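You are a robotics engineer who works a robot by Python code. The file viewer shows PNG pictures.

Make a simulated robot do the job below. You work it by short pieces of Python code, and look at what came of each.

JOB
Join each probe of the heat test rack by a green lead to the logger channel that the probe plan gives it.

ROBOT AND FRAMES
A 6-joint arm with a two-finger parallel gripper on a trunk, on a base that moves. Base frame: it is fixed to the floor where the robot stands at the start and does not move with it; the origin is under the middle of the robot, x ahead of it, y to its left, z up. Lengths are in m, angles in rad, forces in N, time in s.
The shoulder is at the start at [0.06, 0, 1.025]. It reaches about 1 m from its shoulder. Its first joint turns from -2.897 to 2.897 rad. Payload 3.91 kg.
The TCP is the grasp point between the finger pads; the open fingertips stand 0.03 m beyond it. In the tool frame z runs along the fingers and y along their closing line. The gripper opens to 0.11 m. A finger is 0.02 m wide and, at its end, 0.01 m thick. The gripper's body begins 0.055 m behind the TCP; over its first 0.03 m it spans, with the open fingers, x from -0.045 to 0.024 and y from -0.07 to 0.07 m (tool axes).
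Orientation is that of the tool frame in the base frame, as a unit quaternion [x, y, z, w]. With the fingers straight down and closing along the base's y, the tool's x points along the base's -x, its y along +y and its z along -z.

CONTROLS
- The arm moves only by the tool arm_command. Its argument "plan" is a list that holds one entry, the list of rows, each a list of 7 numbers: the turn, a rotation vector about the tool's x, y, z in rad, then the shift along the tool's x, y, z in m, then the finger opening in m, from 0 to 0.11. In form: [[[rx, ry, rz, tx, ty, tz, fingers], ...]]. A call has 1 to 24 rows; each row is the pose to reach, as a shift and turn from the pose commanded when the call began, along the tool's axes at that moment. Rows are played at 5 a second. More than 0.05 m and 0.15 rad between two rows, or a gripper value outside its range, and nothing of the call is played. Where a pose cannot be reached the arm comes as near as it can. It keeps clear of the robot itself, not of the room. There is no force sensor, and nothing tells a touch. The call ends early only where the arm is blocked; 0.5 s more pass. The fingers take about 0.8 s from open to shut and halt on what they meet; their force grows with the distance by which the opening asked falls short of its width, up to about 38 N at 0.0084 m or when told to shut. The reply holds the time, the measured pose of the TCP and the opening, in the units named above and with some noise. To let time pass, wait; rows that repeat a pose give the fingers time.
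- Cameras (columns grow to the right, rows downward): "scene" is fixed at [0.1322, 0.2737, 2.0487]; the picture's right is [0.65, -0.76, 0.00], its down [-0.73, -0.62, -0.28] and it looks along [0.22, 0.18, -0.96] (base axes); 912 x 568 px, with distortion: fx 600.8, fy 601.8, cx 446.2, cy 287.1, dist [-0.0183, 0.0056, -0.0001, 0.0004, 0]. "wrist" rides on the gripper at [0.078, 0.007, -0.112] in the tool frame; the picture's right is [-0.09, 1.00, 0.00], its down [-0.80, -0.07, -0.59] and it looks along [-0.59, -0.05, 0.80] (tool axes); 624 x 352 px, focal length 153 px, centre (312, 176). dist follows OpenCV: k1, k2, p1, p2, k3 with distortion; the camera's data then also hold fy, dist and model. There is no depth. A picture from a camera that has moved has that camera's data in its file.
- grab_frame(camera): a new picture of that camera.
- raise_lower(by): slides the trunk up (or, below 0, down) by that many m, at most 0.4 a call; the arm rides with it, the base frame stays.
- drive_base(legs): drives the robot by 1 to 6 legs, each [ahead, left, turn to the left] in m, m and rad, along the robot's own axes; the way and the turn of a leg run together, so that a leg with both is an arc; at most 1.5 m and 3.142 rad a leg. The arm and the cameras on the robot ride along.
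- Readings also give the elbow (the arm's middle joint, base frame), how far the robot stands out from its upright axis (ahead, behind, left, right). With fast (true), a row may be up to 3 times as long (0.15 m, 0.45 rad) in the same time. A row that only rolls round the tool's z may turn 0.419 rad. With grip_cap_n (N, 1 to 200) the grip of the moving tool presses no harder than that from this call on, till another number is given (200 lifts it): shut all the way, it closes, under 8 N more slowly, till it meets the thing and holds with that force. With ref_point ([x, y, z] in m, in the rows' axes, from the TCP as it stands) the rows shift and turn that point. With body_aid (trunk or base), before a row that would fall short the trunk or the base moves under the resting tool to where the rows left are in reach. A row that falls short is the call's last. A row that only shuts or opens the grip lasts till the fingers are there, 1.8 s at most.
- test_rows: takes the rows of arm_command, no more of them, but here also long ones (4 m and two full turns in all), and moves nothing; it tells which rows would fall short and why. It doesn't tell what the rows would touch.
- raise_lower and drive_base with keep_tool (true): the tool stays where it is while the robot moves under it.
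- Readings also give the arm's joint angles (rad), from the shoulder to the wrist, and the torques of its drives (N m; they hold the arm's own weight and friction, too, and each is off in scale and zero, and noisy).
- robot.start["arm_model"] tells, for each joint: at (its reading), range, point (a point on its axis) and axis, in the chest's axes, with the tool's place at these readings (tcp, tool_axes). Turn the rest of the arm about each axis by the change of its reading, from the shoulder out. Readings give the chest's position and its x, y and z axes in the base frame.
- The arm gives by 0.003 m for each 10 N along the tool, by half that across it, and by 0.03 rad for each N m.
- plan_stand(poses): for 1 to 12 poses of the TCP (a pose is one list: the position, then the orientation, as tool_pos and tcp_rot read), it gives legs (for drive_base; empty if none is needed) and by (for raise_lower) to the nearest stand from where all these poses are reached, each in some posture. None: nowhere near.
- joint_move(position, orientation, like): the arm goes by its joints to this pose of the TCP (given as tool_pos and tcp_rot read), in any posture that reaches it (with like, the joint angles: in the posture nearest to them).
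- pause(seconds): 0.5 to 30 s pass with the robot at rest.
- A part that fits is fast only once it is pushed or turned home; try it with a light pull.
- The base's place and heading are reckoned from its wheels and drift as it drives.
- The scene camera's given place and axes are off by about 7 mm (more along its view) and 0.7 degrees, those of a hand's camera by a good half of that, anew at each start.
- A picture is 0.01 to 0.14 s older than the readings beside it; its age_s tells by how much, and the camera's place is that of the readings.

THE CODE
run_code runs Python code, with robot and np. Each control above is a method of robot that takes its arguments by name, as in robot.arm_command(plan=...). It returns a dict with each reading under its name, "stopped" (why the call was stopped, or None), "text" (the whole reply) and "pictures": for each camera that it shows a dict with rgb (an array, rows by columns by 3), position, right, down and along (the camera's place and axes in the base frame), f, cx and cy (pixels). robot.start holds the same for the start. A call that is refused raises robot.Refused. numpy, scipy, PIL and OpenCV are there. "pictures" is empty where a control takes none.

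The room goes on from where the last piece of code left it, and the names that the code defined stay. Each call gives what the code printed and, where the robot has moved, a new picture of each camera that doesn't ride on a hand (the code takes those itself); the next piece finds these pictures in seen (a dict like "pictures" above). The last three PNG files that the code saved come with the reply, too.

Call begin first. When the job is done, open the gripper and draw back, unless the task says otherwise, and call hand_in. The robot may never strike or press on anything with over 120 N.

Request:
begin()

```text
The code runs in /workdir/runs/start0.
time_s: 0.0
tool_pos: [0.4737, -0.1726, 1.1069]
tcp_rot: [0.0, 1.0, 0.0, 0.0]
width: 0.1101
joint angles: [0.251, 0.36, 0.0, 1.445, 0.0, 1.335, -0.251]
joint torques: [-0.17, -18.95, 0.04, -10.58, -0.96, 0.06, -0.04]
elbow: [0.1633, -0.0267, 1.4472]
trunk travel left (down, up): [-0.44, 0.1]
robot x, y, heading: [-0.0015, -0.0011, 0.011]
stands out: [0.534, 0.28, 0.28, 0.28]
chest position: [0.0003, 0.0001, 1.0253]
chest axes: [[1.0, 0.0, -0.0007], [0.0, 1.0, 0.0004], [0.0007, -0.0004, 1.0]]
at 0 s; pictures: scene
```

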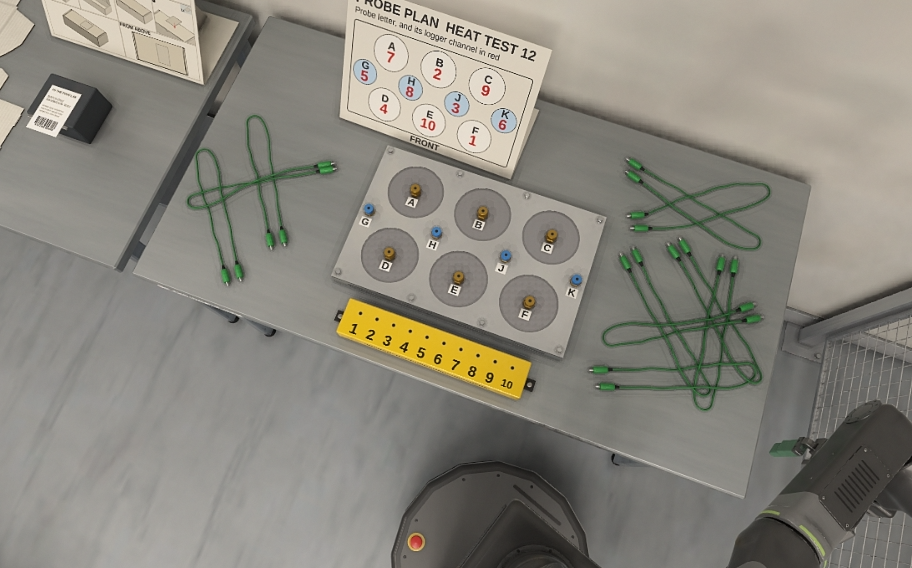

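```python
import numpy as np, cv2
from PIL import Image
for k,v in robot.start.items():
    if k not in ('pictures',): print(k, v)
for k,p in robot.start['pictures'].items():
    print(k,{a:b for a,b in p.items() if a!='rgb'})
im=robot.start['pictures']['scene']['rgb']
Image.fromarray(im).resize((1824,1136),Image.LANCZOS).save('s0.png')
r=robot.grab_frame(camera='wrist')
print(r['text'])
p=r['pictures']['wrist']; print({a:b for a,b in p.items() if a!='rgb'})
Image.fromarray(p['rgb']).resize((1248,704),Image.LANCZOS).save('w0.png')
```

```text
stopped None
text time_s: 0.0
tool_pos: [0.4737, -0.1726, 1.1069]
tcp_rot: [0.0, 1.0, 0.0, 0.0]
width: 0.1101
joint angles: [0.251, 0.36, 0.0, 1.445, 0.0, 1.335, -0.251]
joint torques: [-0.17, -18.95, 0.04, -10.58, -0.96, 0.06, -0.04]
elbow: [0.1633, -0.0267, 1.4472]
trunk travel left (down, up): [-0.44, 0.1]
robot x, y, heading: [-0.0015, -0.0011, 0.011]
stands out: [0.534, 0.28, 0.28, 0.28]
chest position: [0.0003, 0.0001, 1.0253]
chest axes: [[1.0, 0.0, -0.0007], [0.0, 1.0, 0.0004], [0.0007, -0.0004, 1.0]]
time_s 0.0
tool_pos [0.4737, -0.1726, 1.1069]
tcp_rot [0.0, 1.0, 0.0, 0.0]
width 0.1101
joint angles [0.251, 0.36, 0.0, 1.445, 0.0, 1.335, -0.251]
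joint torques [-0.17, -18.95, 0.04, -10.58, -0.96, 0.06, -0.04]
elbow [0.1633, -0.0267, 1.4472]
trunk travel left (down, up) [-0.44, 0.1]
robot x, y, heading [-0.0015, -0.0011, 0.011]
stands out [0.534, 0.28, 0.28, 0.28]
chest position [0.0003, 0.0001, 1.0253]
chest axes [[1.0, 0.0, -0.0007], [0.0, 1.0, 0.0004], [0.0007, -0.0004, 1.0]]
arm_model {'at': [0.25168, 0.36006, 0.0, 1.44601, -0.00017, 1.33553, -0.25168], 'range': [[-2.86234, 2.86234], [-1.46608, 2.05949], [0.0, 0.0], [0.03491, 2.6529], [-2.86234, 2.86234], [-2.00713, 2.00713], [-3.00197, 3.00197]], 'point': [[0.0594, 0.0003, -0.1798], [0.0593, 0.0004, 0.0002], [0.1032, -0.0109, 0.1209], [0.1604, -0.0255, 0.4203], [0.2576, -0.0505, 0.3449], [0.472, -0.1729, 0.288], [0.4721, -0.1729, 0.218]], 'axis': [[0.0007, -0.0004, -1.0], [0.249, 0.9685, -0.0002], [0.0, 0.0, 0.0], [0.249, 0.9685, -0.0002], [0.942, -0.2423, -0.2324], [0.249, 0.9685, -0.0003], [0.0007, -0.0005, -1.0]], 'slides': [False, False, False, False, False, False, False], 'tcp': [0.4722, -0.173, 0.083], 'tool_axes': [[-1.0, 0.0, -0.0007], [0.0, 1.0, -0.0005], [0.0007, -0.0005, -1.0]]}
scene {'position': array([0.1322, 0.2737, 2.0487]), 'right': array([ 0.6457, -0.7636,  0.    ]), 'down': array([-0.7324, -0.6194, -0.2827]), 'along': array([ 0.2158,  0.1825, -0.9592]), 'f': 600.8, 'cx': 446.2, 'cy': 287.1, 'fy': 601.8, 'dist': array([-0.0183,  0.0056, -0.0001,  0.0004,  0.    ]), 'model': 'radial', 'age_s': 0.021}
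wrist {'position': array([ 0.3956, -0.1651,  1.2187]), 'right': array([ 8.780e-02,  9.961e-01, -4.000e-04]), 'down': array([ 0.801 , -0.0704,  0.5946]), 'along': array([ 0.5922, -0.0525, -0.804 ]), 'f': 153.0, 'cx': 312.0, 'cy': 176.0, 'age_s': 0.044}
taken
{'position': array([ 0.3956, -0.1651,  1.2187]), 'right': array([ 8.780e-02,  9.961e-01, -4.000e-04]), 'down': array([ 0.801 , -0.0704,  0.5946]), 'along': array([ 0.5922, -0.0525, -0.804 ]), 'f': 153.0, 'cx': 312.0, 'cy': 176.0, 'age_s': 0.044}
at 0 s; pictures: s0.png, w0.png
```

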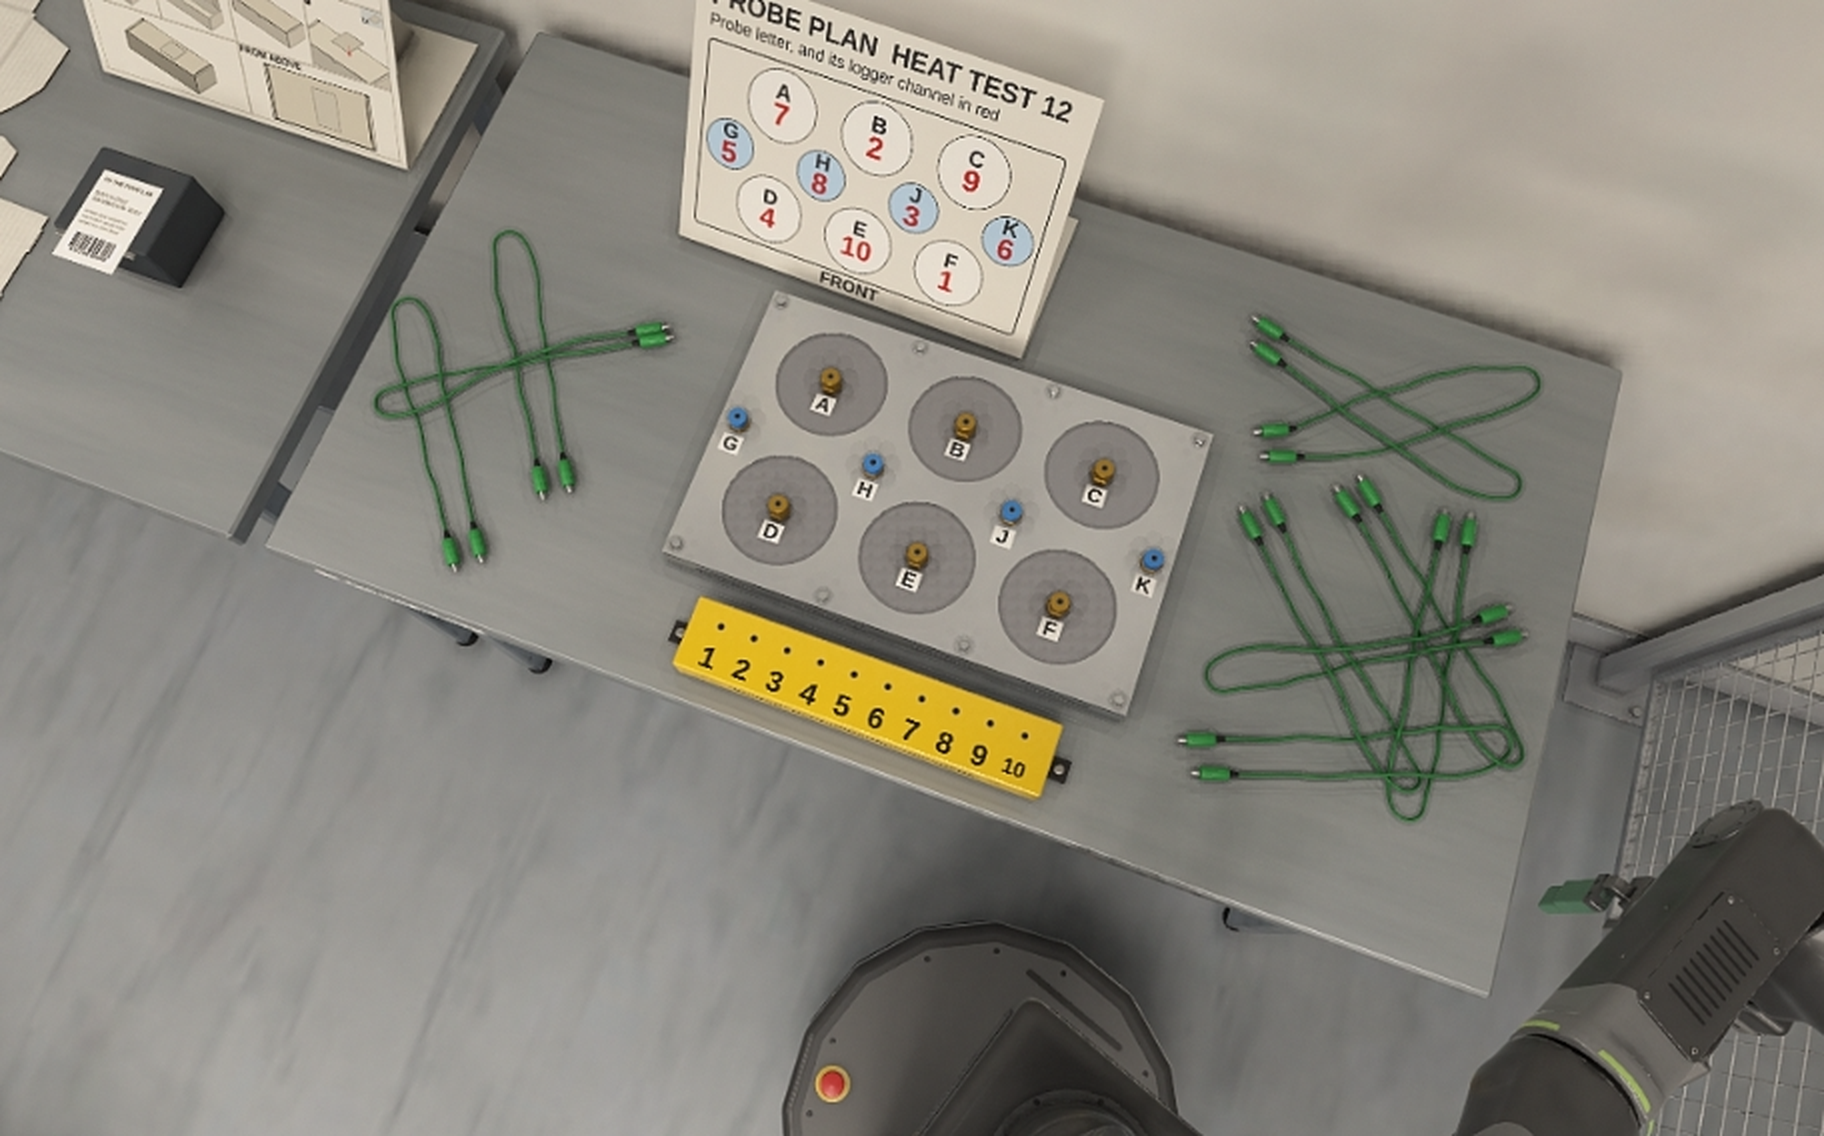

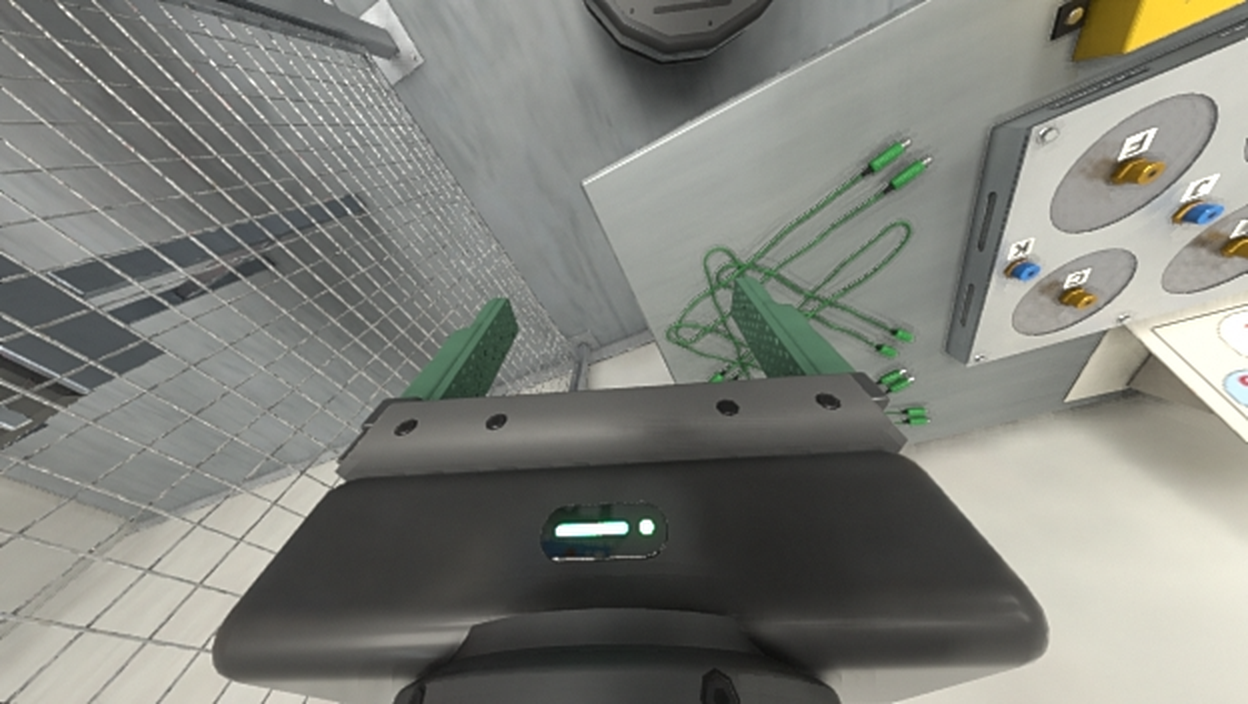

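```python
import time
from scipy.spatial.transform import Rotation as Rot
def crop(im,box,s,name):
    I=Image.fromarray(im).crop(box); I=I.resize((int(I.width*s),int(I.height*s)),Image.BICUBIC); I.save(name)
def ray(p,u,v):
    u=np.atleast_1d(np.array(u,float));v=np.atleast_1d(np.array(v,float))
    fy=p.get('fy',p['f'])
    if 'dist' in p:
        K=np.array([[p['f'],0,p['cx']],[0,fy,p['cy']],[0,0,1]])
        xy=cv2.undistortPoints(np.stack([u,v],1)[:,None,:],K,np.array(p['dist']))[:,0,:]
    else:
        xy=np.stack([(u-p['cx'])/p['f'],(v-p['cy'])/fy],1)
    d=xy[:,:1]*p['right']+xy[:,1:]*p['down']+p['along']
    return d/np.linalg.norm(d,axis=1,keepdims=True)
def onz(p,u,v,z):
    d=ray(p,u,v); t=(z-p['position'][2])/d[:,2]
    return (p['position']+d*t[:,None]).squeeze()
def tri(obs):
    A=np.zeros((3,3));b=np.zeros(3)
    for p,u,v in obs:
        d=ray(p,u,v)[0];M=np.eye(3)-np.outer(d,d);A+=M;b+=M@p['position']
    X=np.linalg.solve(A,b)
    return X,[float(np.linalg.norm(np.cross(ray(p,u,v)[0],X-p['position']))) for p,u,v in obs]
S0=robot.start['pictures']['scene'];W0=p
for n,a,b in [('corner',(1489,994),(584,181)),('K',(1153,559),(1030,271)),('F',(1059,602),(1154,171)),('J',(1011,510),(1213,213)),('plugtip',(1178,740),(930,159))]:
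    print(n,tri([(S0,a[0]/2-.25,a[1]/2-.25),(W0,b[0]/2-.25,b[1]/2-.25)]))
crop(im,(570,130,810,430),5,'a.png');crop(im,(320,130,620,410),5,'b.png');crop(im,(170,100,350,300),6,'c.png')
```

```text
corner (array([ 0.44909037, -0.21067957,  0.82588366]), [0.00916757266663217, 0.00916757266663207])
K (array([0.57995704, 0.30513226, 0.86764991]), [0.0034285663319063198, 0.003428566331906251])
F (array([0.47998131, 0.35009902, 0.87175453]), [0.003649788202426611, 0.0036497882024265488])
J (array([0.52669237, 0.44921596, 0.8708873 ]), [0.002912288639904909, 0.0029122886399049713])
plugtip (array([0.45841396, 0.16976282, 0.81971087]), [0.004235768417462073, 0.004235768417461993])
at 0 s; pictures: a.png, b.png, c.png
```

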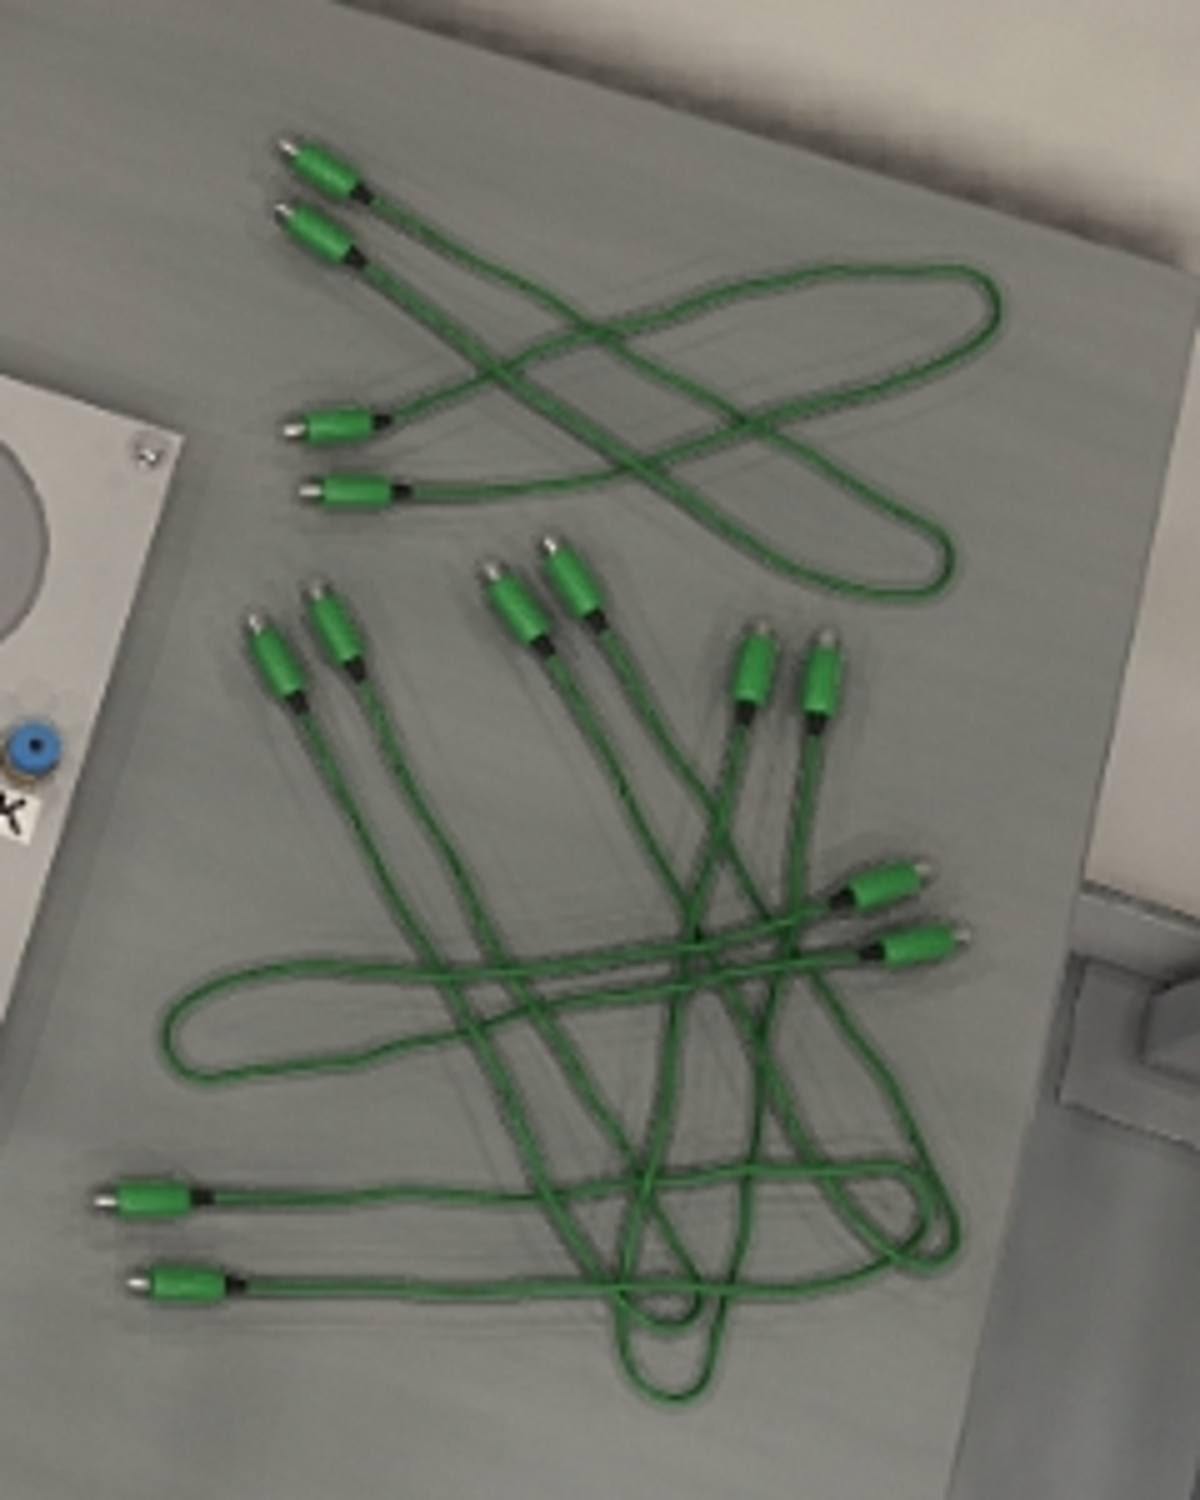

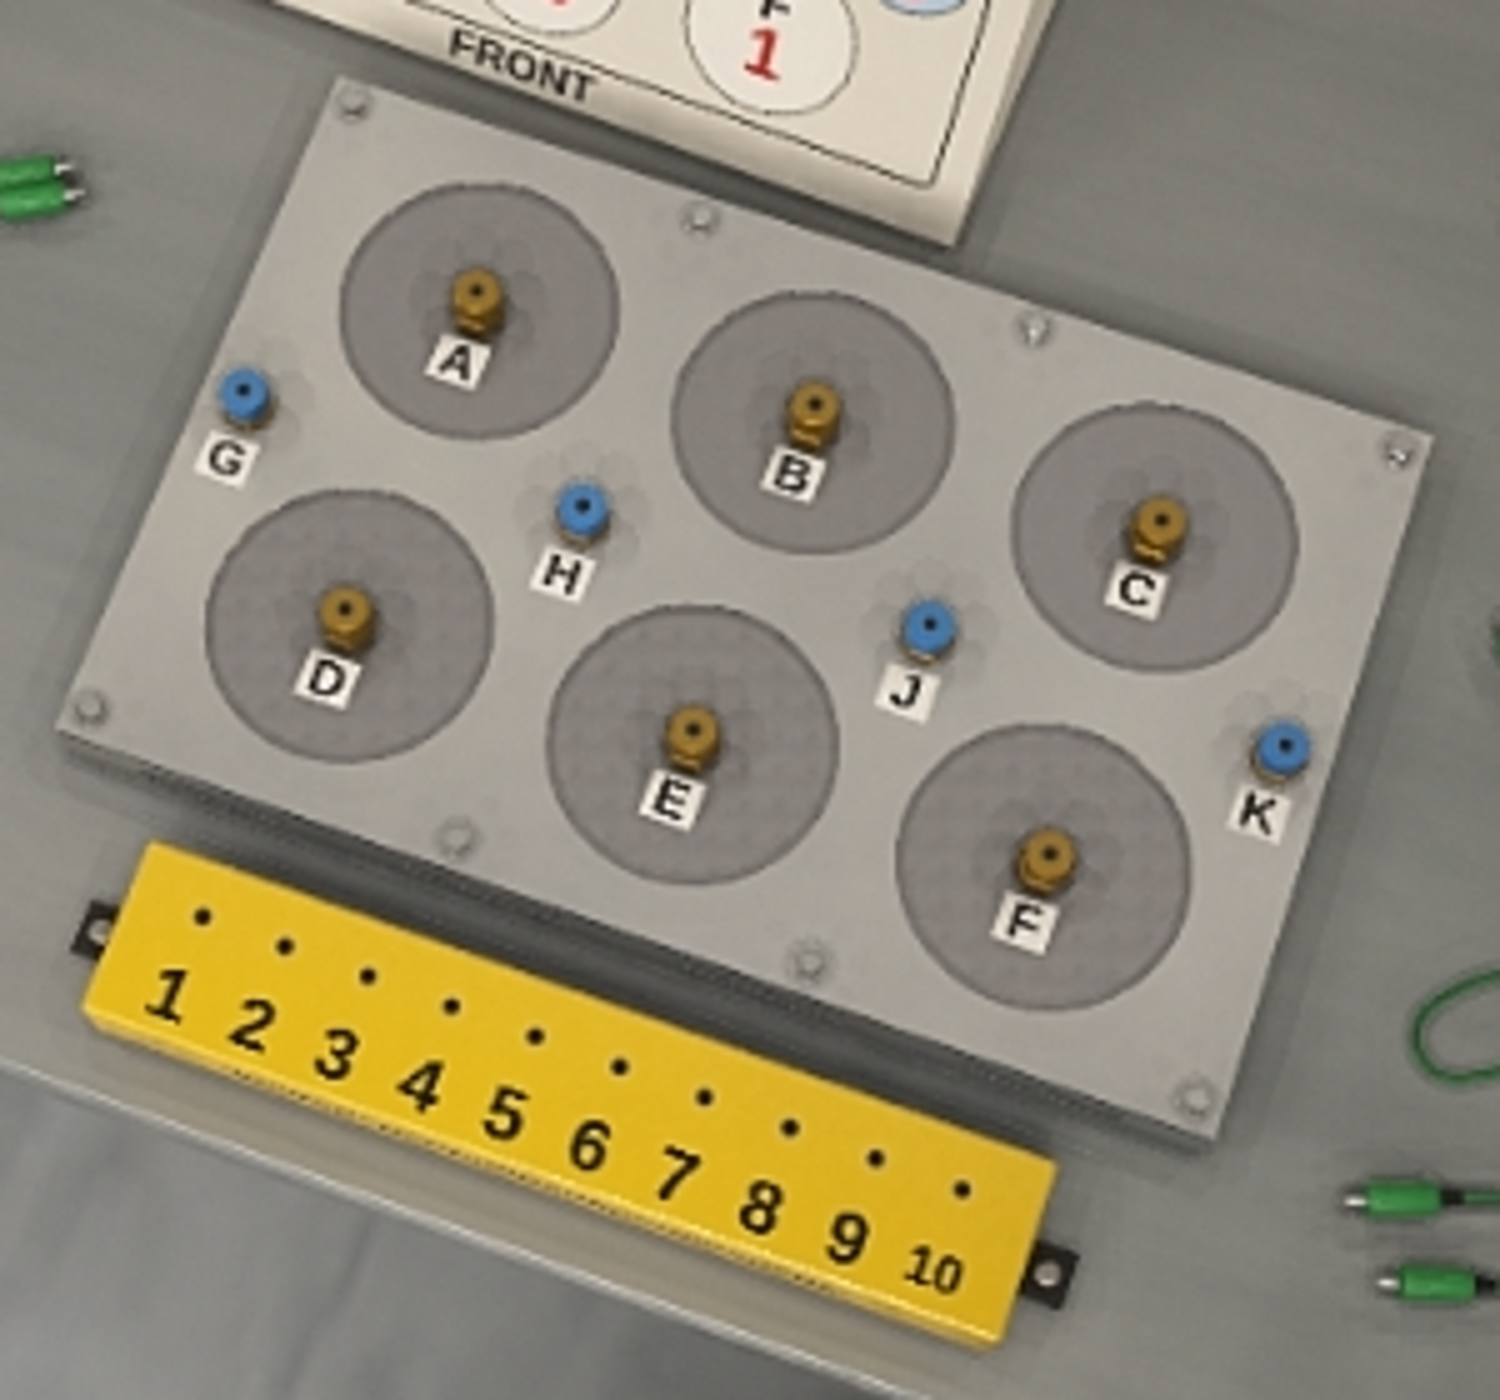

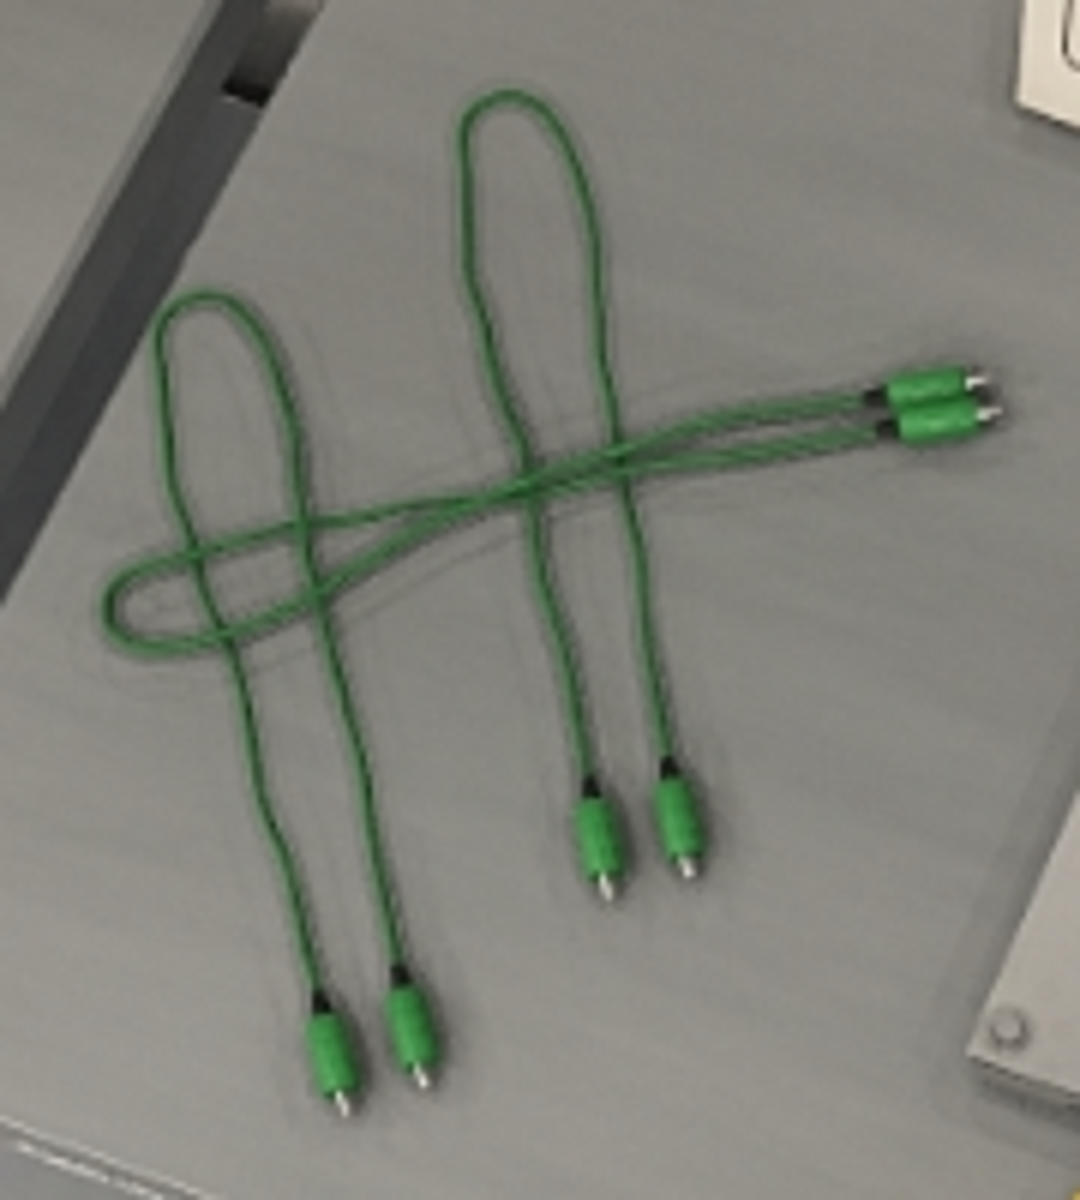

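```python
np.set_printoptions(precision=4,suppress=True,linewidth=160)
zt=0.812
cs={'FL':(267,547),'FR':(1489,994),'BR':(1621,373),'BL':(538,33)}
C={k:onz(S0,v[0]/2-.25,v[1]/2-.25,zt) for k,v in cs.items()}
print(C)
eu=C['FR']-C['FL'];print(np.linalg.norm(eu),np.linalg.norm(C['BR']-C['FR']));eu/=np.linalg.norm(eu)
ev=np.array([-eu[1],eu[0],0]);print(eu,ev,np.degrees(np.arctan2(ev[1],ev[0])))
def T(X): return np.array([(X-C['FL'])@eu,(X-C['FL'])@ev,X[2]])
print('robot',T(np.zeros(3)))
pp={'A':(476,291),'B':(815,404),'C':(1161,520),'D':(345,609),'E':(693,731),'F':(1050,854),'G':(243,390),'H':(583,506),'J':(930,625),'K':(1285,746)}
lp={1:(202,916),2:(285,946),3:(368,976),4:(451,1006),5:(535,1036),6:(619,1067),7:(705,1098),8:(790,1128),9:(876,1158),10:(962,1189)}
SP={}
for k,v in {**pp,**lp}.items():
    SP[k]=(320+(v[0]+.5)/5-.5,130+(v[1]+.5)/5-.5)
    X=onz(S0,*SP[k],0.87 if k in pp else 0.86);print(k,X,T(X))
for v in [(450,550),(478,545),(541,478),(567,470),(650,335),(1268,328),(1275,430),(1250,522),(1348,503),(1442,527),(1495,615),(1200,740),(1215,773),(680,235),(1020,357)]:
    X=onz(S0,v[0]/2,v[1]/2,zt+.007);print(v,X,T(X))
```

```text
{'FL': array([-0.0046,  1.0482,  0.812 ]), 'FR': array([ 0.4608, -0.2118,  0.812 ]), 'BR': array([1.1263, 0.0316, 0.812 ]), 'BL': array([0.6608, 1.2993, 0.812 ])}
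1.3432166486511448 0.7085282740062219
[ 0.3465 -0.938   0.    ] [0.938  0.3465 0.    ] 20.274609106581607
robot [ 0.9849 -0.3589  0.    ]
A [0.5235 0.6931 0.87  ] [0.5161 0.3723 0.87  ]
B [0.5769 0.5485 0.87  ] [0.6703 0.3723 0.87  ]
C [0.63   0.4041 0.87  ] [0.8242 0.3721 0.87  ]
D [0.379  0.6395 0.87  ] [0.5163 0.2182 0.87  ]
E [0.4318 0.4947 0.87  ] [0.6704 0.2176 0.87  ]
F [0.4854 0.3504 0.87  ] [0.8244 0.2178 0.87  ]
G [0.4247 0.7386 0.87  ] [0.4392 0.2954 0.87  ]
H [0.4779 0.5936 0.87  ] [0.5936 0.2951 0.87  ]
J [0.5308 0.4491 0.87  ] [0.7476 0.2946 0.87  ]
K [0.584  0.3048 0.87  ] [0.9013 0.2945 0.87  ]
1 [0.2446 0.5988 0.86  ] [0.5079 0.078  0.86  ]
2 [0.2571 0.5646 0.86  ] [0.5444 0.0779 0.86  ]
3 [0.2696 0.5305 0.86  ] [0.5807 0.0778 0.86  ]
4 [0.282  0.4967 0.86  ] [0.6167 0.0777 0.86  ]
5 [0.2946 0.4627 0.86  ] [0.6529 0.0778 0.86  ]
6 [0.3068 0.4287 0.86  ] [0.689  0.0774 0.86  ]
7 [0.3194 0.3943 0.86  ] [0.7257 0.0774 0.86  ]
8 [0.3321 0.3606 0.86  ] [0.7617 0.0775 0.86  ]
9 [0.3449 0.3268 0.86  ] [0.7978 0.0778 0.86  ]
10 [0.3573 0.293  0.86  ] [0.8339 0.0777 0.86  ]
(450, 550) [0.1221 0.8888 0.819 ] [0.1935 0.0636 0.819 ]
(478, 545) [0.1456 0.8697 0.819 ] [0.2195 0.079  0.819 ]
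(541, 478) [0.2441 0.8722 0.819 ] [0.2513 0.1723 0.819 ]
(567, 470) [0.2692 0.857  0.819 ] [0.2743 0.1906 0.819 ]
(650, 335) [0.4469 0.9003 0.819 ] [0.2952 0.3723 0.819 ]
(1268, 328) [0.9074 0.3696 0.819 ] [0.9526 0.6204 0.819 ]
(1275, 430) [0.8095 0.2914 0.819 ] [0.9921 0.5014 0.819 ]
(1250, 522) [0.7036 0.2501 0.819 ] [0.9941 0.3878 0.819 ]
(1348, 503) [0.7905 0.1812 0.819 ] [1.0889 0.4454 0.819 ]
(1442, 527) [0.8337 0.0876 0.819 ] [1.1916 0.4535 0.819 ]
(1495, 615) [ 0.787  -0.0093  0.819 ] [1.2663 0.3761 0.819 ]
(1200, 740) [0.4775 0.1522 0.819 ] [1.0076 0.1417 0.819 ]
(1215, 773) [0.4601 0.1206 0.819 ] [1.0312 0.1144 0.819 ]
(680, 235) [0.5632 0.9627 0.819 ] [0.277 0.503 0.819]
(1020, 357) [0.6964 0.5624 0.819 ] [0.6986 0.4892 0.819 ]
at 0 s; pictures: none, as the robot has not moved
```

```python
lib=r'''
import numpy as np, cv2, time, pickle
from PIL import Image, ImageDraw
from scipy.spatial.transform import Rotation as Rot
from scipy.optimize import least_squares
AM=robot.start['arm_model']
_q0=np.array(AM['at']);_P=np.array(AM['point']);_A=np.array(AM['axis']);_lim=np.array(AM['range'])
_tcp=np.array(AM['tcp']);_Rt=Rot.from_matrix(np.array(AM['tool_axes']).T).as_matrix()
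JI=[0,1,3,4,5,6]
for j in JI: _A[j]/=np.linalg.norm(_A[j])
def rv(a):
    t=np.linalg.norm(a)
    if t<1e-12: return np.eye(3)
    k=a/t;K=np.array([[0,-k[2],k[1]],[k[2],0,-k[0]],[-k[1],k[0],0]])
    return np.eye(3)+np.sin(t)*K+(1-np.cos(t))*K@K
def lg(R): return Rot.from_matrix(R).as_rotvec()
def chest(r=None):
    r=r or ST['r']
    return np.array(r['chest position']),Rot.from_matrix(np.array(r['chest axes']).T).as_matrix()
def fk(q,ch=None,full=False):
    t,R=ch if ch is not None else chest()
    t=t.copy();R=R.copy();pts=[];axs=[]
    for j in JI:
        pts.append(R@_P[j]+t);axs.append(R@_A[j])
        Rj=rv(_A[j]*(q[j]-_q0[j]));t=t+R@(_P[j]-Rj@_P[j]);R=R@Rj
    if full: return R@_tcp+t,R@_Rt,np.array(pts),np.array(axs)
    return R@_tcp+t,R@_Rt
def ik(p,R,q,ch=None,it=40,marg=0.03):
    q=np.array(q,float);ch=ch if ch is not None else chest()
    for i in range(it):
        pp,RR,pts,axs=fk(q,ch,True)
        e=np.r_[p-pp,0.3*lg(R@RR.T)]
        if np.linalg.norm(e)<2e-5: break
        J=np.vstack([np.cross(axs,pp-pts).T,0.3*axs.T])
        d=J.T@np.linalg.solve(J@J.T+1e-5*np.eye(6),e)
        m=np.abs(d).max()
        if m>0.4:d*=0.4/m
        q[JI]=np.clip(q[JI]+d,_lim[JI,0]+marg,_lim[JI,1]-marg)
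    return q,np.linalg.norm(e)
def ikall(p,R,ch=None):
    out=[];ch=ch if ch is not None else chest()
    d=ch[1].T@(p-ch[0]);a=-np.arctan2(d[1],d[0]-0.06)
    for q5,q6 in [(0,1),(1.5,1),(-1.5,1),(0,-1),(1.5,-1),(-1.5,-1),(2.6,1),(-2.6,1)]:
        for q7 in (-2,0,2):
            q,e=ik(p,R,[a,0.7,0,1.4,q5,q6,q7],ch,it=25)
            if e<2e-4 and not any(np.abs(q-o).max()<0.05 for o in out): out.append(q)
    return out
def RT(phi,tau):
    f=np.radians(phi);t=np.radians(tau)
    z=np.array([np.sin(t)*np.cos(f),np.sin(t)*np.sin(f),-np.cos(t)])
    x=np.array([np.cos(t)*np.cos(f),np.cos(t)*np.sin(f),np.sin(t)])
    return np.stack([x,np.cross(z,x),z],1)
def upd(r):
    if 'tool_pos' in r:
        ST['r']=r;ST['p']=np.array(r['tool_pos']);ST['R']=Rot.from_quat(r['tcp_rot']).as_matrix();ST['q']=np.array(r['joint angles'])
    if r.get('stopped'): print('STOPPED:',r['stopped'])
    return r
def show():
    r=ST['r'];print('t',r['time_s'],'p',ST['p'],'w',r['width'],'q',ST['q'],'tq',r['joint torques'])
def interp(p0,R0,p1,R1,step=0.03,astep=0.1):
    w=lg(R0.T@R1);n=int(max(1,np.ceil(np.linalg.norm(p1-p0)/step-1e-6),np.ceil(np.linalg.norm(w)/astep-1e-6)))
    return [(p0+(p1-p0)*k/n,R0@rv(w*k/n)) for k in range(1,n+1)]
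def simpath(poses,q=None,ch=None):
    q=ST['q'].copy() if q is None else q;qs=[];worst=0;jump=0
    for p,R in poses:
        q2,e=ik(p,R,q,ch);worst=max(worst,e);jump=max(jump,np.abs(q2-q).max());q=q2;qs.append(q)
    return np.array(qs),worst,jump
def play(poses,g=None,**kw):
    g=ST['g'] if g is None else g
    gs=list(g) if np.ndim(g) else [g]*len(poses)
    for i in range(0,len(poses),24):
        pc,Rc=ST['pc'],ST['Rc'];ch=poses[i:i+24]
        rows=[[*map(float,lg(Rc.T@R)),*map(float,Rc.T@(p-pc)),float(gg)] for (p,R),gg in zip(ch,gs[i:i+24])]
        r=upd(robot.arm_command(plan=[rows],**kw));ST['g']=gs[i:i+24][-1]
        if r['stopped'] or np.linalg.norm(ST['p']-ch[-1][0])>0.012:
            print('SHORT',r['text'][:600],'goal',ch[-1][0]);ST['pc'],ST['Rc']=ST['p'].copy(),ST['R'].copy()
            raise RuntimeError('stopped')
        ST['pc'],ST['Rc']=ch[-1][0].copy(),ch[-1][1].copy()
    return r
def mkpath(wps,step=0.03,astep=0.1,start=None):
    p0,R0=start or (ST['pc'],ST['Rc']);poses=[]
    for p,R in wps:
        p=p0 if p is None else np.array(p,float);R=R0 if R is None else R
        poses+=interp(p0,R0,p,R,step,astep);p0,R0=p,R
    return poses
def go(wps,g=None,step=0.03,astep=0.1,check=True,**kw):
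    poses=mkpath(wps,step,astep)
    if check:
        qs,e,j=simpath(poses)
        if e>1e-3 or j>0.6: raise RuntimeError(f'path not feasible e={e:.4f} jump={j:.2f} q={qs[-1]}')
    return play(poses,g,**kw)
def grip(g,n=1,**kw): return play([(ST['pc'],ST['Rc'])]*n,g,**kw)
def snap(cam='wrist'):
    r=robot.grab_frame(camera=cam);p=r['pictures'][cam];p['tp']=ST['p'].copy();p['tR']=ST['R'].copy();p['pc']=ST['pc'].copy();p['Rc']=ST['Rc'].copy();p['q']=ST['q'].copy();p['cam']=cam
    return p
'''
open('lib.py','w').write(lib)
ST={}
exec(lib)
upd(robot.start);ST['pc']=ST['p'].copy();ST['Rc']=ST['R'].copy();ST['g']=0.11
print(fk(ST['q']))
for i in range(5):
    r=upd(robot.pause(seconds=0.5));print(r['tool_pos'],r['tcp_rot'],r['width'],r['joint angles'],r['joint torques'],r['chest position'],r['robot x, y, heading'])
    print(snap()['position'])
print(r.keys()); print(robot.grab_frame(camera='wrist').keys())
poses=mkpath([([0.42,0.1,1.15],RT(200,0)),([0.42,0.3,1.1],RT(200,20))])
print(simpath(poses))
```

```text
(array([ 0.4731, -0.1727,  1.1083]), array([[-1.    ,  0.    ,  0.0016],
       [ 0.    ,  1.    , -0.0003],
       [-0.0016, -0.0003, -1.    ]]))
[0.4738, -0.1723, 1.1069] [0.0, 1.0, 0.0, -0.001] 0.1101 [0.251, 0.361, 0.0, 1.445, 0.0, 1.337, -0.251] [-0.68, -18.18, -0.2, -10.03, -1.03, 0.04, -0.05] [0.0003, 0.0001, 1.0253] [-0.0015, -0.0011, 0.011]
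[ 0.3958 -0.1648  1.2188]
[0.4738, -0.1723, 1.1068] [0.0, 1.0, 0.0, -0.001] 0.1101 [0.251, 0.361, 0.0, 1.445, 0.0, 1.337, -0.251] [-0.55, -18.54, 0.49, -10.09, -1.06, 0.11, -0.01] [0.0003, 0.0001, 1.0253] [-0.0015, -0.0011, 0.011]
[ 0.3958 -0.1648  1.2187]
[0.4738, -0.1723, 1.1068] [0.0, 1.0, 0.0, -0.001] 0.1101 [0.251, 0.361, 0.0, 1.445, 0.0, 1.337, -0.251] [-0.38, -18.72, 0.39, -10.7, -0.96, 0.01, -0.1] [0.0003, 0.0001, 1.0253] [-0.0015, -0.0011, 0.011]
[ 0.3958 -0.1648  1.2187]
[0.4738, -0.1723, 1.1068] [0.0, 1.0, 0.0, -0.001] 0.1101 [0.251, 0.361, 0.0, 1.445, 0.0, 1.337, -0.251] [-0.6, -18.92, 0.27, -10.54, -1.07, -0.02, -0.02] [0.0003, 0.0001, 1.0253] [-0.0015, -0.0011, 0.011]
[ 0.3958 -0.1648  1.2187]
[0.4738, -0.1723, 1.1068] [0.0, 1.0, 0.0, -0.001] 0.1101 [0.251, 0.361, 0.0, 1.445, 0.0, 1.337, -0.251] [-0.23, -18.67, 0.14, -10.44, -1.03, 0.06, 0.0] [0.0003, 0.0001, 1.0253] [-0.0015, -0.0011, 0.011]
[ 0.3958 -0.1648  1.2187]
dict_keys(['stopped', 'text', 'time_s', 'tool_pos', 'tcp_rot', 'width', 'joint angles', 'joint torques', 'elbow', 'trunk travel left (down, up)', 'robot x, y, heading', 'stands out', 'chest position', 'chest axes', 'pictures'])
dict_keys(['stopped', 'text', 'taken', 'pictures'])
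(array([[ 0.1921,  0.3266,  0.    ,  1.4793, -0.0001,  1.3357, -0.2271],
       [ 0.1304,  0.293 ,  0.    ,  1.5085, -0.0001,  1.3401, -0.2003],
       [ 0.0654,  0.2624,  0.    ,  1.5327, -0.0001,  1.3466, -0.1702],
       [-0.0027,  0.2352,  0.    ,  1.5518, -0.0001,  1.3546, -0.137 ],
       [-0.0734,  0.2117,  0.    ,  1.5659, -0.0001,  1.364 , -0.1011],
       [-0.1463,  0.1923,  0.    ,  1.5748, -0.0001,  1.3745, -0.0632],
       [-0.2206,  0.1773,  0.    ,  1.5786, -0.0001,  1.3857, -0.0237],
       [-0.2956,  0.167 ,  0.    ,  1.5771, -0.0001,  1.3975,  0.0164],
       [-0.3705,  0.1616,  0.    ,  1.5705, -0.0001,  1.4096,  0.0563],
       [-0.4444,  0.161 ,  0.    ,  1.5586, -0.0001,  1.422 ,  0.0953],
       [-0.5082,  0.2093,  0.    ,  1.526 ,  0.0079,  1.4556,  0.158 ],
       [-0.5651,  0.2616,  0.    ,  1.4863,  0.0213,  1.4912,  0.2132],
       [-0.6158,  0.3172,  0.    ,  1.4396,  0.0393,  1.5292,  0.2622],
       [-0.661 ,  0.3757,  0.    ,  1.3863,  0.0608,  1.5697,  0.306 ],
       [-0.7013,  0.4365,  0.    ,  1.3264,  0.0852,  1.6132,  0.3458],
       [-0.7374,  0.4994,  0.    ,  1.26  ,  0.1122,  1.6598,  0.3827],
       [-0.7698,  0.5643,  0.    ,  1.1869,  0.1415,  1.7098,  0.4177]]), np.float64(5.1632509751851655e-06), np.float64(0.07501095668655614))
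at 3 s; pictures: scene
```

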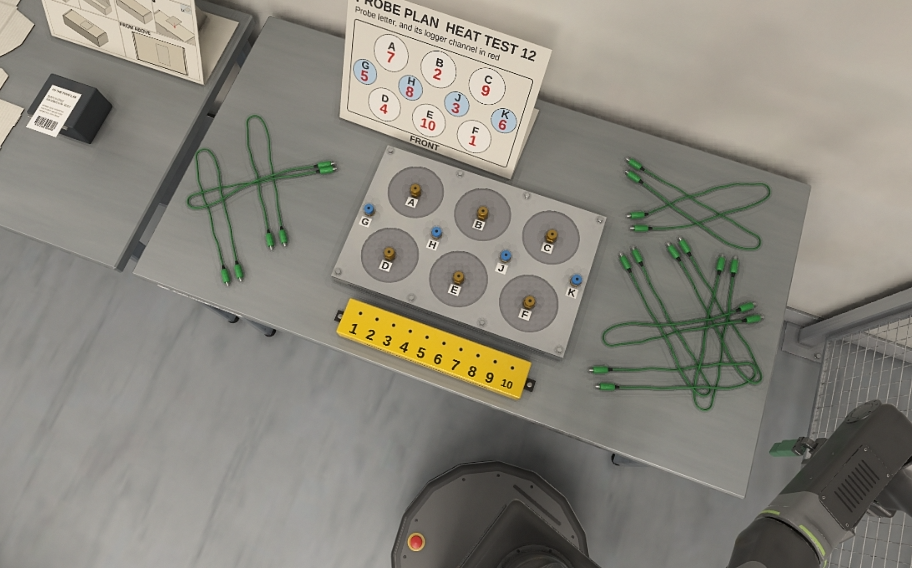

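```python
def save(p,name,s=2,box=None):
    im=p['rgb'] if isinstance(p,dict) else p
    crop(im,box or (0,0,im.shape[1],im.shape[0]),s,name)
go([([0.42,0.1,1.12],RT(200,0)),([0.38,0.38,1.03],RT(200,0))]);show()
CAL=[snap()];save(CAL[-1],'w0.png')
s=snap('scene');save(s,'a.png',3,(350,250,700,568))
print(fk(ST['q'])[0]-ST['p'],ST['pc']-ST['p'],lg(ST['Rc'].T@ST['R']),ST['r']['chest position'])
```

```text
t 7.7 p [0.3788 0.3797 1.0307] w 0.1101 q [-1.002  0.536  0.     1.428  0.     1.178  0.653] tq [-0.1, -22.47, 0.04, -9.58, -1.0, 0.14, -0.14]
[ 0.0015 -0.0008 -0.0006] [ 0.0012  0.0003 -0.0007] [0.     0.     0.0033] [0.0024, 0.0008, 1.0244]
at 8 s; pictures: scene, w0.png, a.png
```

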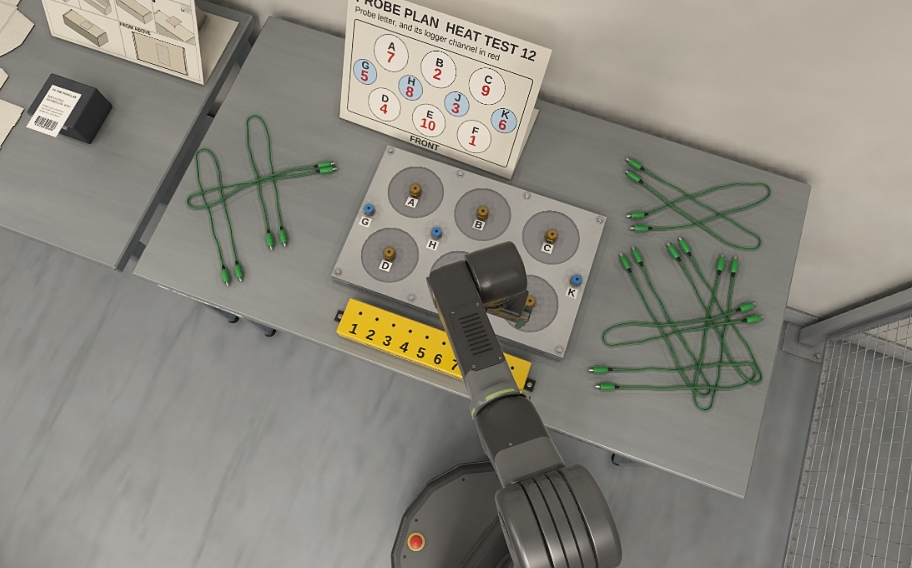

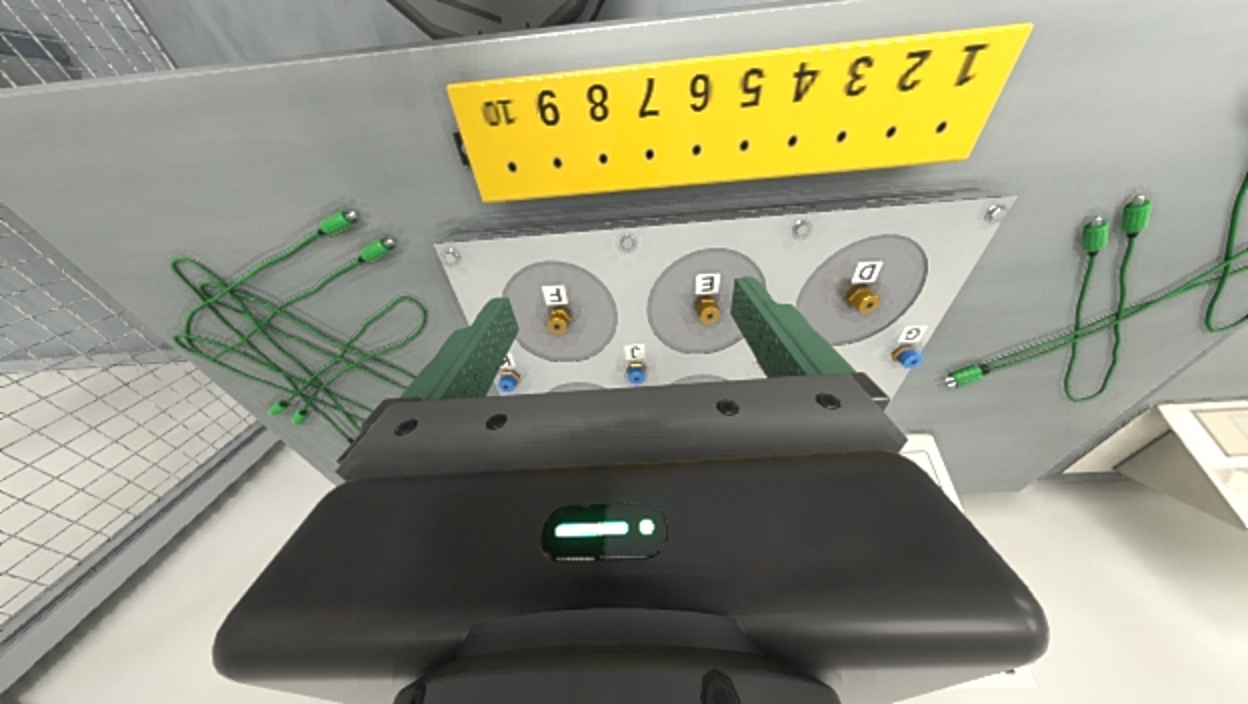

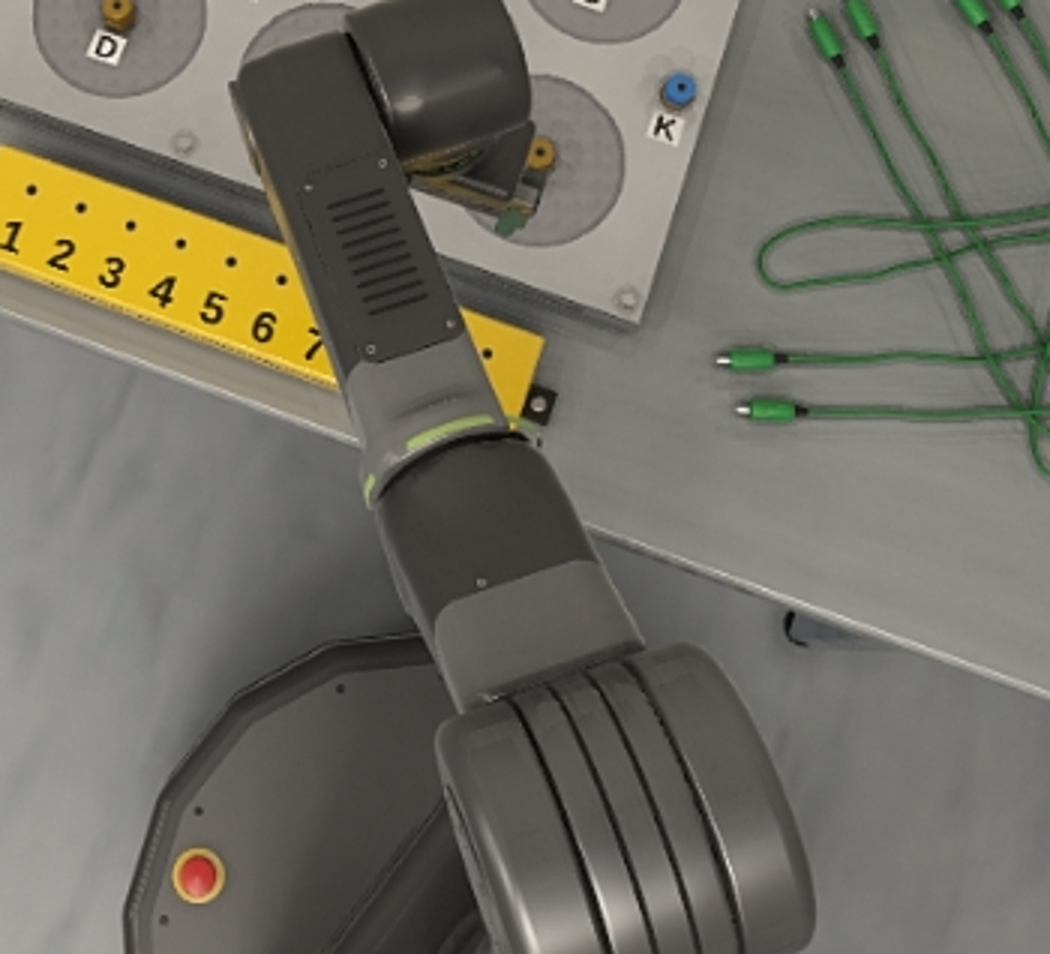

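```python
views=[([0.36,0.42,0.96],RT(200,0)),([0.33,0.46,0.95],RT(200,-33)),([0.46,0.50,0.96],RT(200,-33)),([0.52,0.56,0.98],RT(220,-15)),([0.56,0.42,0.98],RT(200,0)),([0.50,0.36,0.97],RT(260,0)),([0.36,0.38,0.96],RT(285,10)),([0.42,0.50,0.98],RT(240,20)),([0.38,0.54,0.97],RT(150,0)),([0.40,0.42,0.97],RT(110,0))]
q=ST['q'];st=None
ps=mkpath(views);qs,e,j=simpath(ps);print(e,j,qs.min(0),qs.max(0))
def sheet(ps,name,cols=3,s=1,box=None):
    ims=[p['rgb'] if isinstance(p,dict) else p for p in ps]
    if box: ims=[i[box[1]:box[3],box[0]:box[2]] for i in ims]
    h,w=ims[0].shape[:2];rows=-(-len(ims)//cols)
    o=np.zeros((rows*h,cols*w,3),np.uint8)
    for k,i in enumerate(ims): o[k//cols*h:k//cols*h+h,k%cols*w:k%cols*w+w]=i
    save(o,name,s)
for v in views:
    go([v]);upd(robot.pause(seconds=0.5));CAL.append(snap())
    print(ST['pc']-ST['p'],lg(ST['Rc'].T@ST['R']),ST['r']['chest position'])
sheet(CAL[1:],'a.png',3,1,(0,0,624,230))
```

```text
1.5571852321009303e-05 0.27702301740950563 [-1.2774  0.5776  0.      0.7607 -1.0053  0.5378 -0.6796] [-0.7987  1.012   0.      1.8126  0.078   1.7166  2.2332]
[-0.0003  0.0019  0.0005] [0.     0.     0.0033] [0.0024, 0.0011, 1.0244]
[ 0.0006  0.0019 -0.0002] [-0.004   0.0026  0.0001] [0.002, 0.0011, 1.0244]
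[0.0014 0.0013 0.0007] [-0.0024  0.0011 -0.0025] [0.0025, 0.0013, 1.0244]
[ 0.0015 -0.0004  0.0006] [-0.0035  0.0003 -0.0036] [0.0001, 0.0018, 1.0245]
[0.0011 0.0019 0.0015] [-0.002  -0.0003  0.0013] [0.0018, 0.0006, 1.0249]
[0.0011 0.0026 0.001 ] [-0.0026  0.0031  0.0012] [0.0016, 0.0003, 1.0249]
[-0.0014  0.0004  0.0006] [0.0006 0.0012 0.0058] [0.0015, 0.0014, 1.0239]
[0.0007 0.0014 0.0008] [-0.0005  0.006  -0.0003] [0.0006, 0.0021, 1.0242]
[-0.0007  0.0005 -0.0002] [-0.003  -0.0033 -0.0016] [0.0003, 0.002, 1.0242]
[-0.0004  0.0025  0.0001] [ 0.     -0.     -0.0008] [0.0004, 0.0021, 1.0248]
at 31 s; pictures: scene, a.png
```

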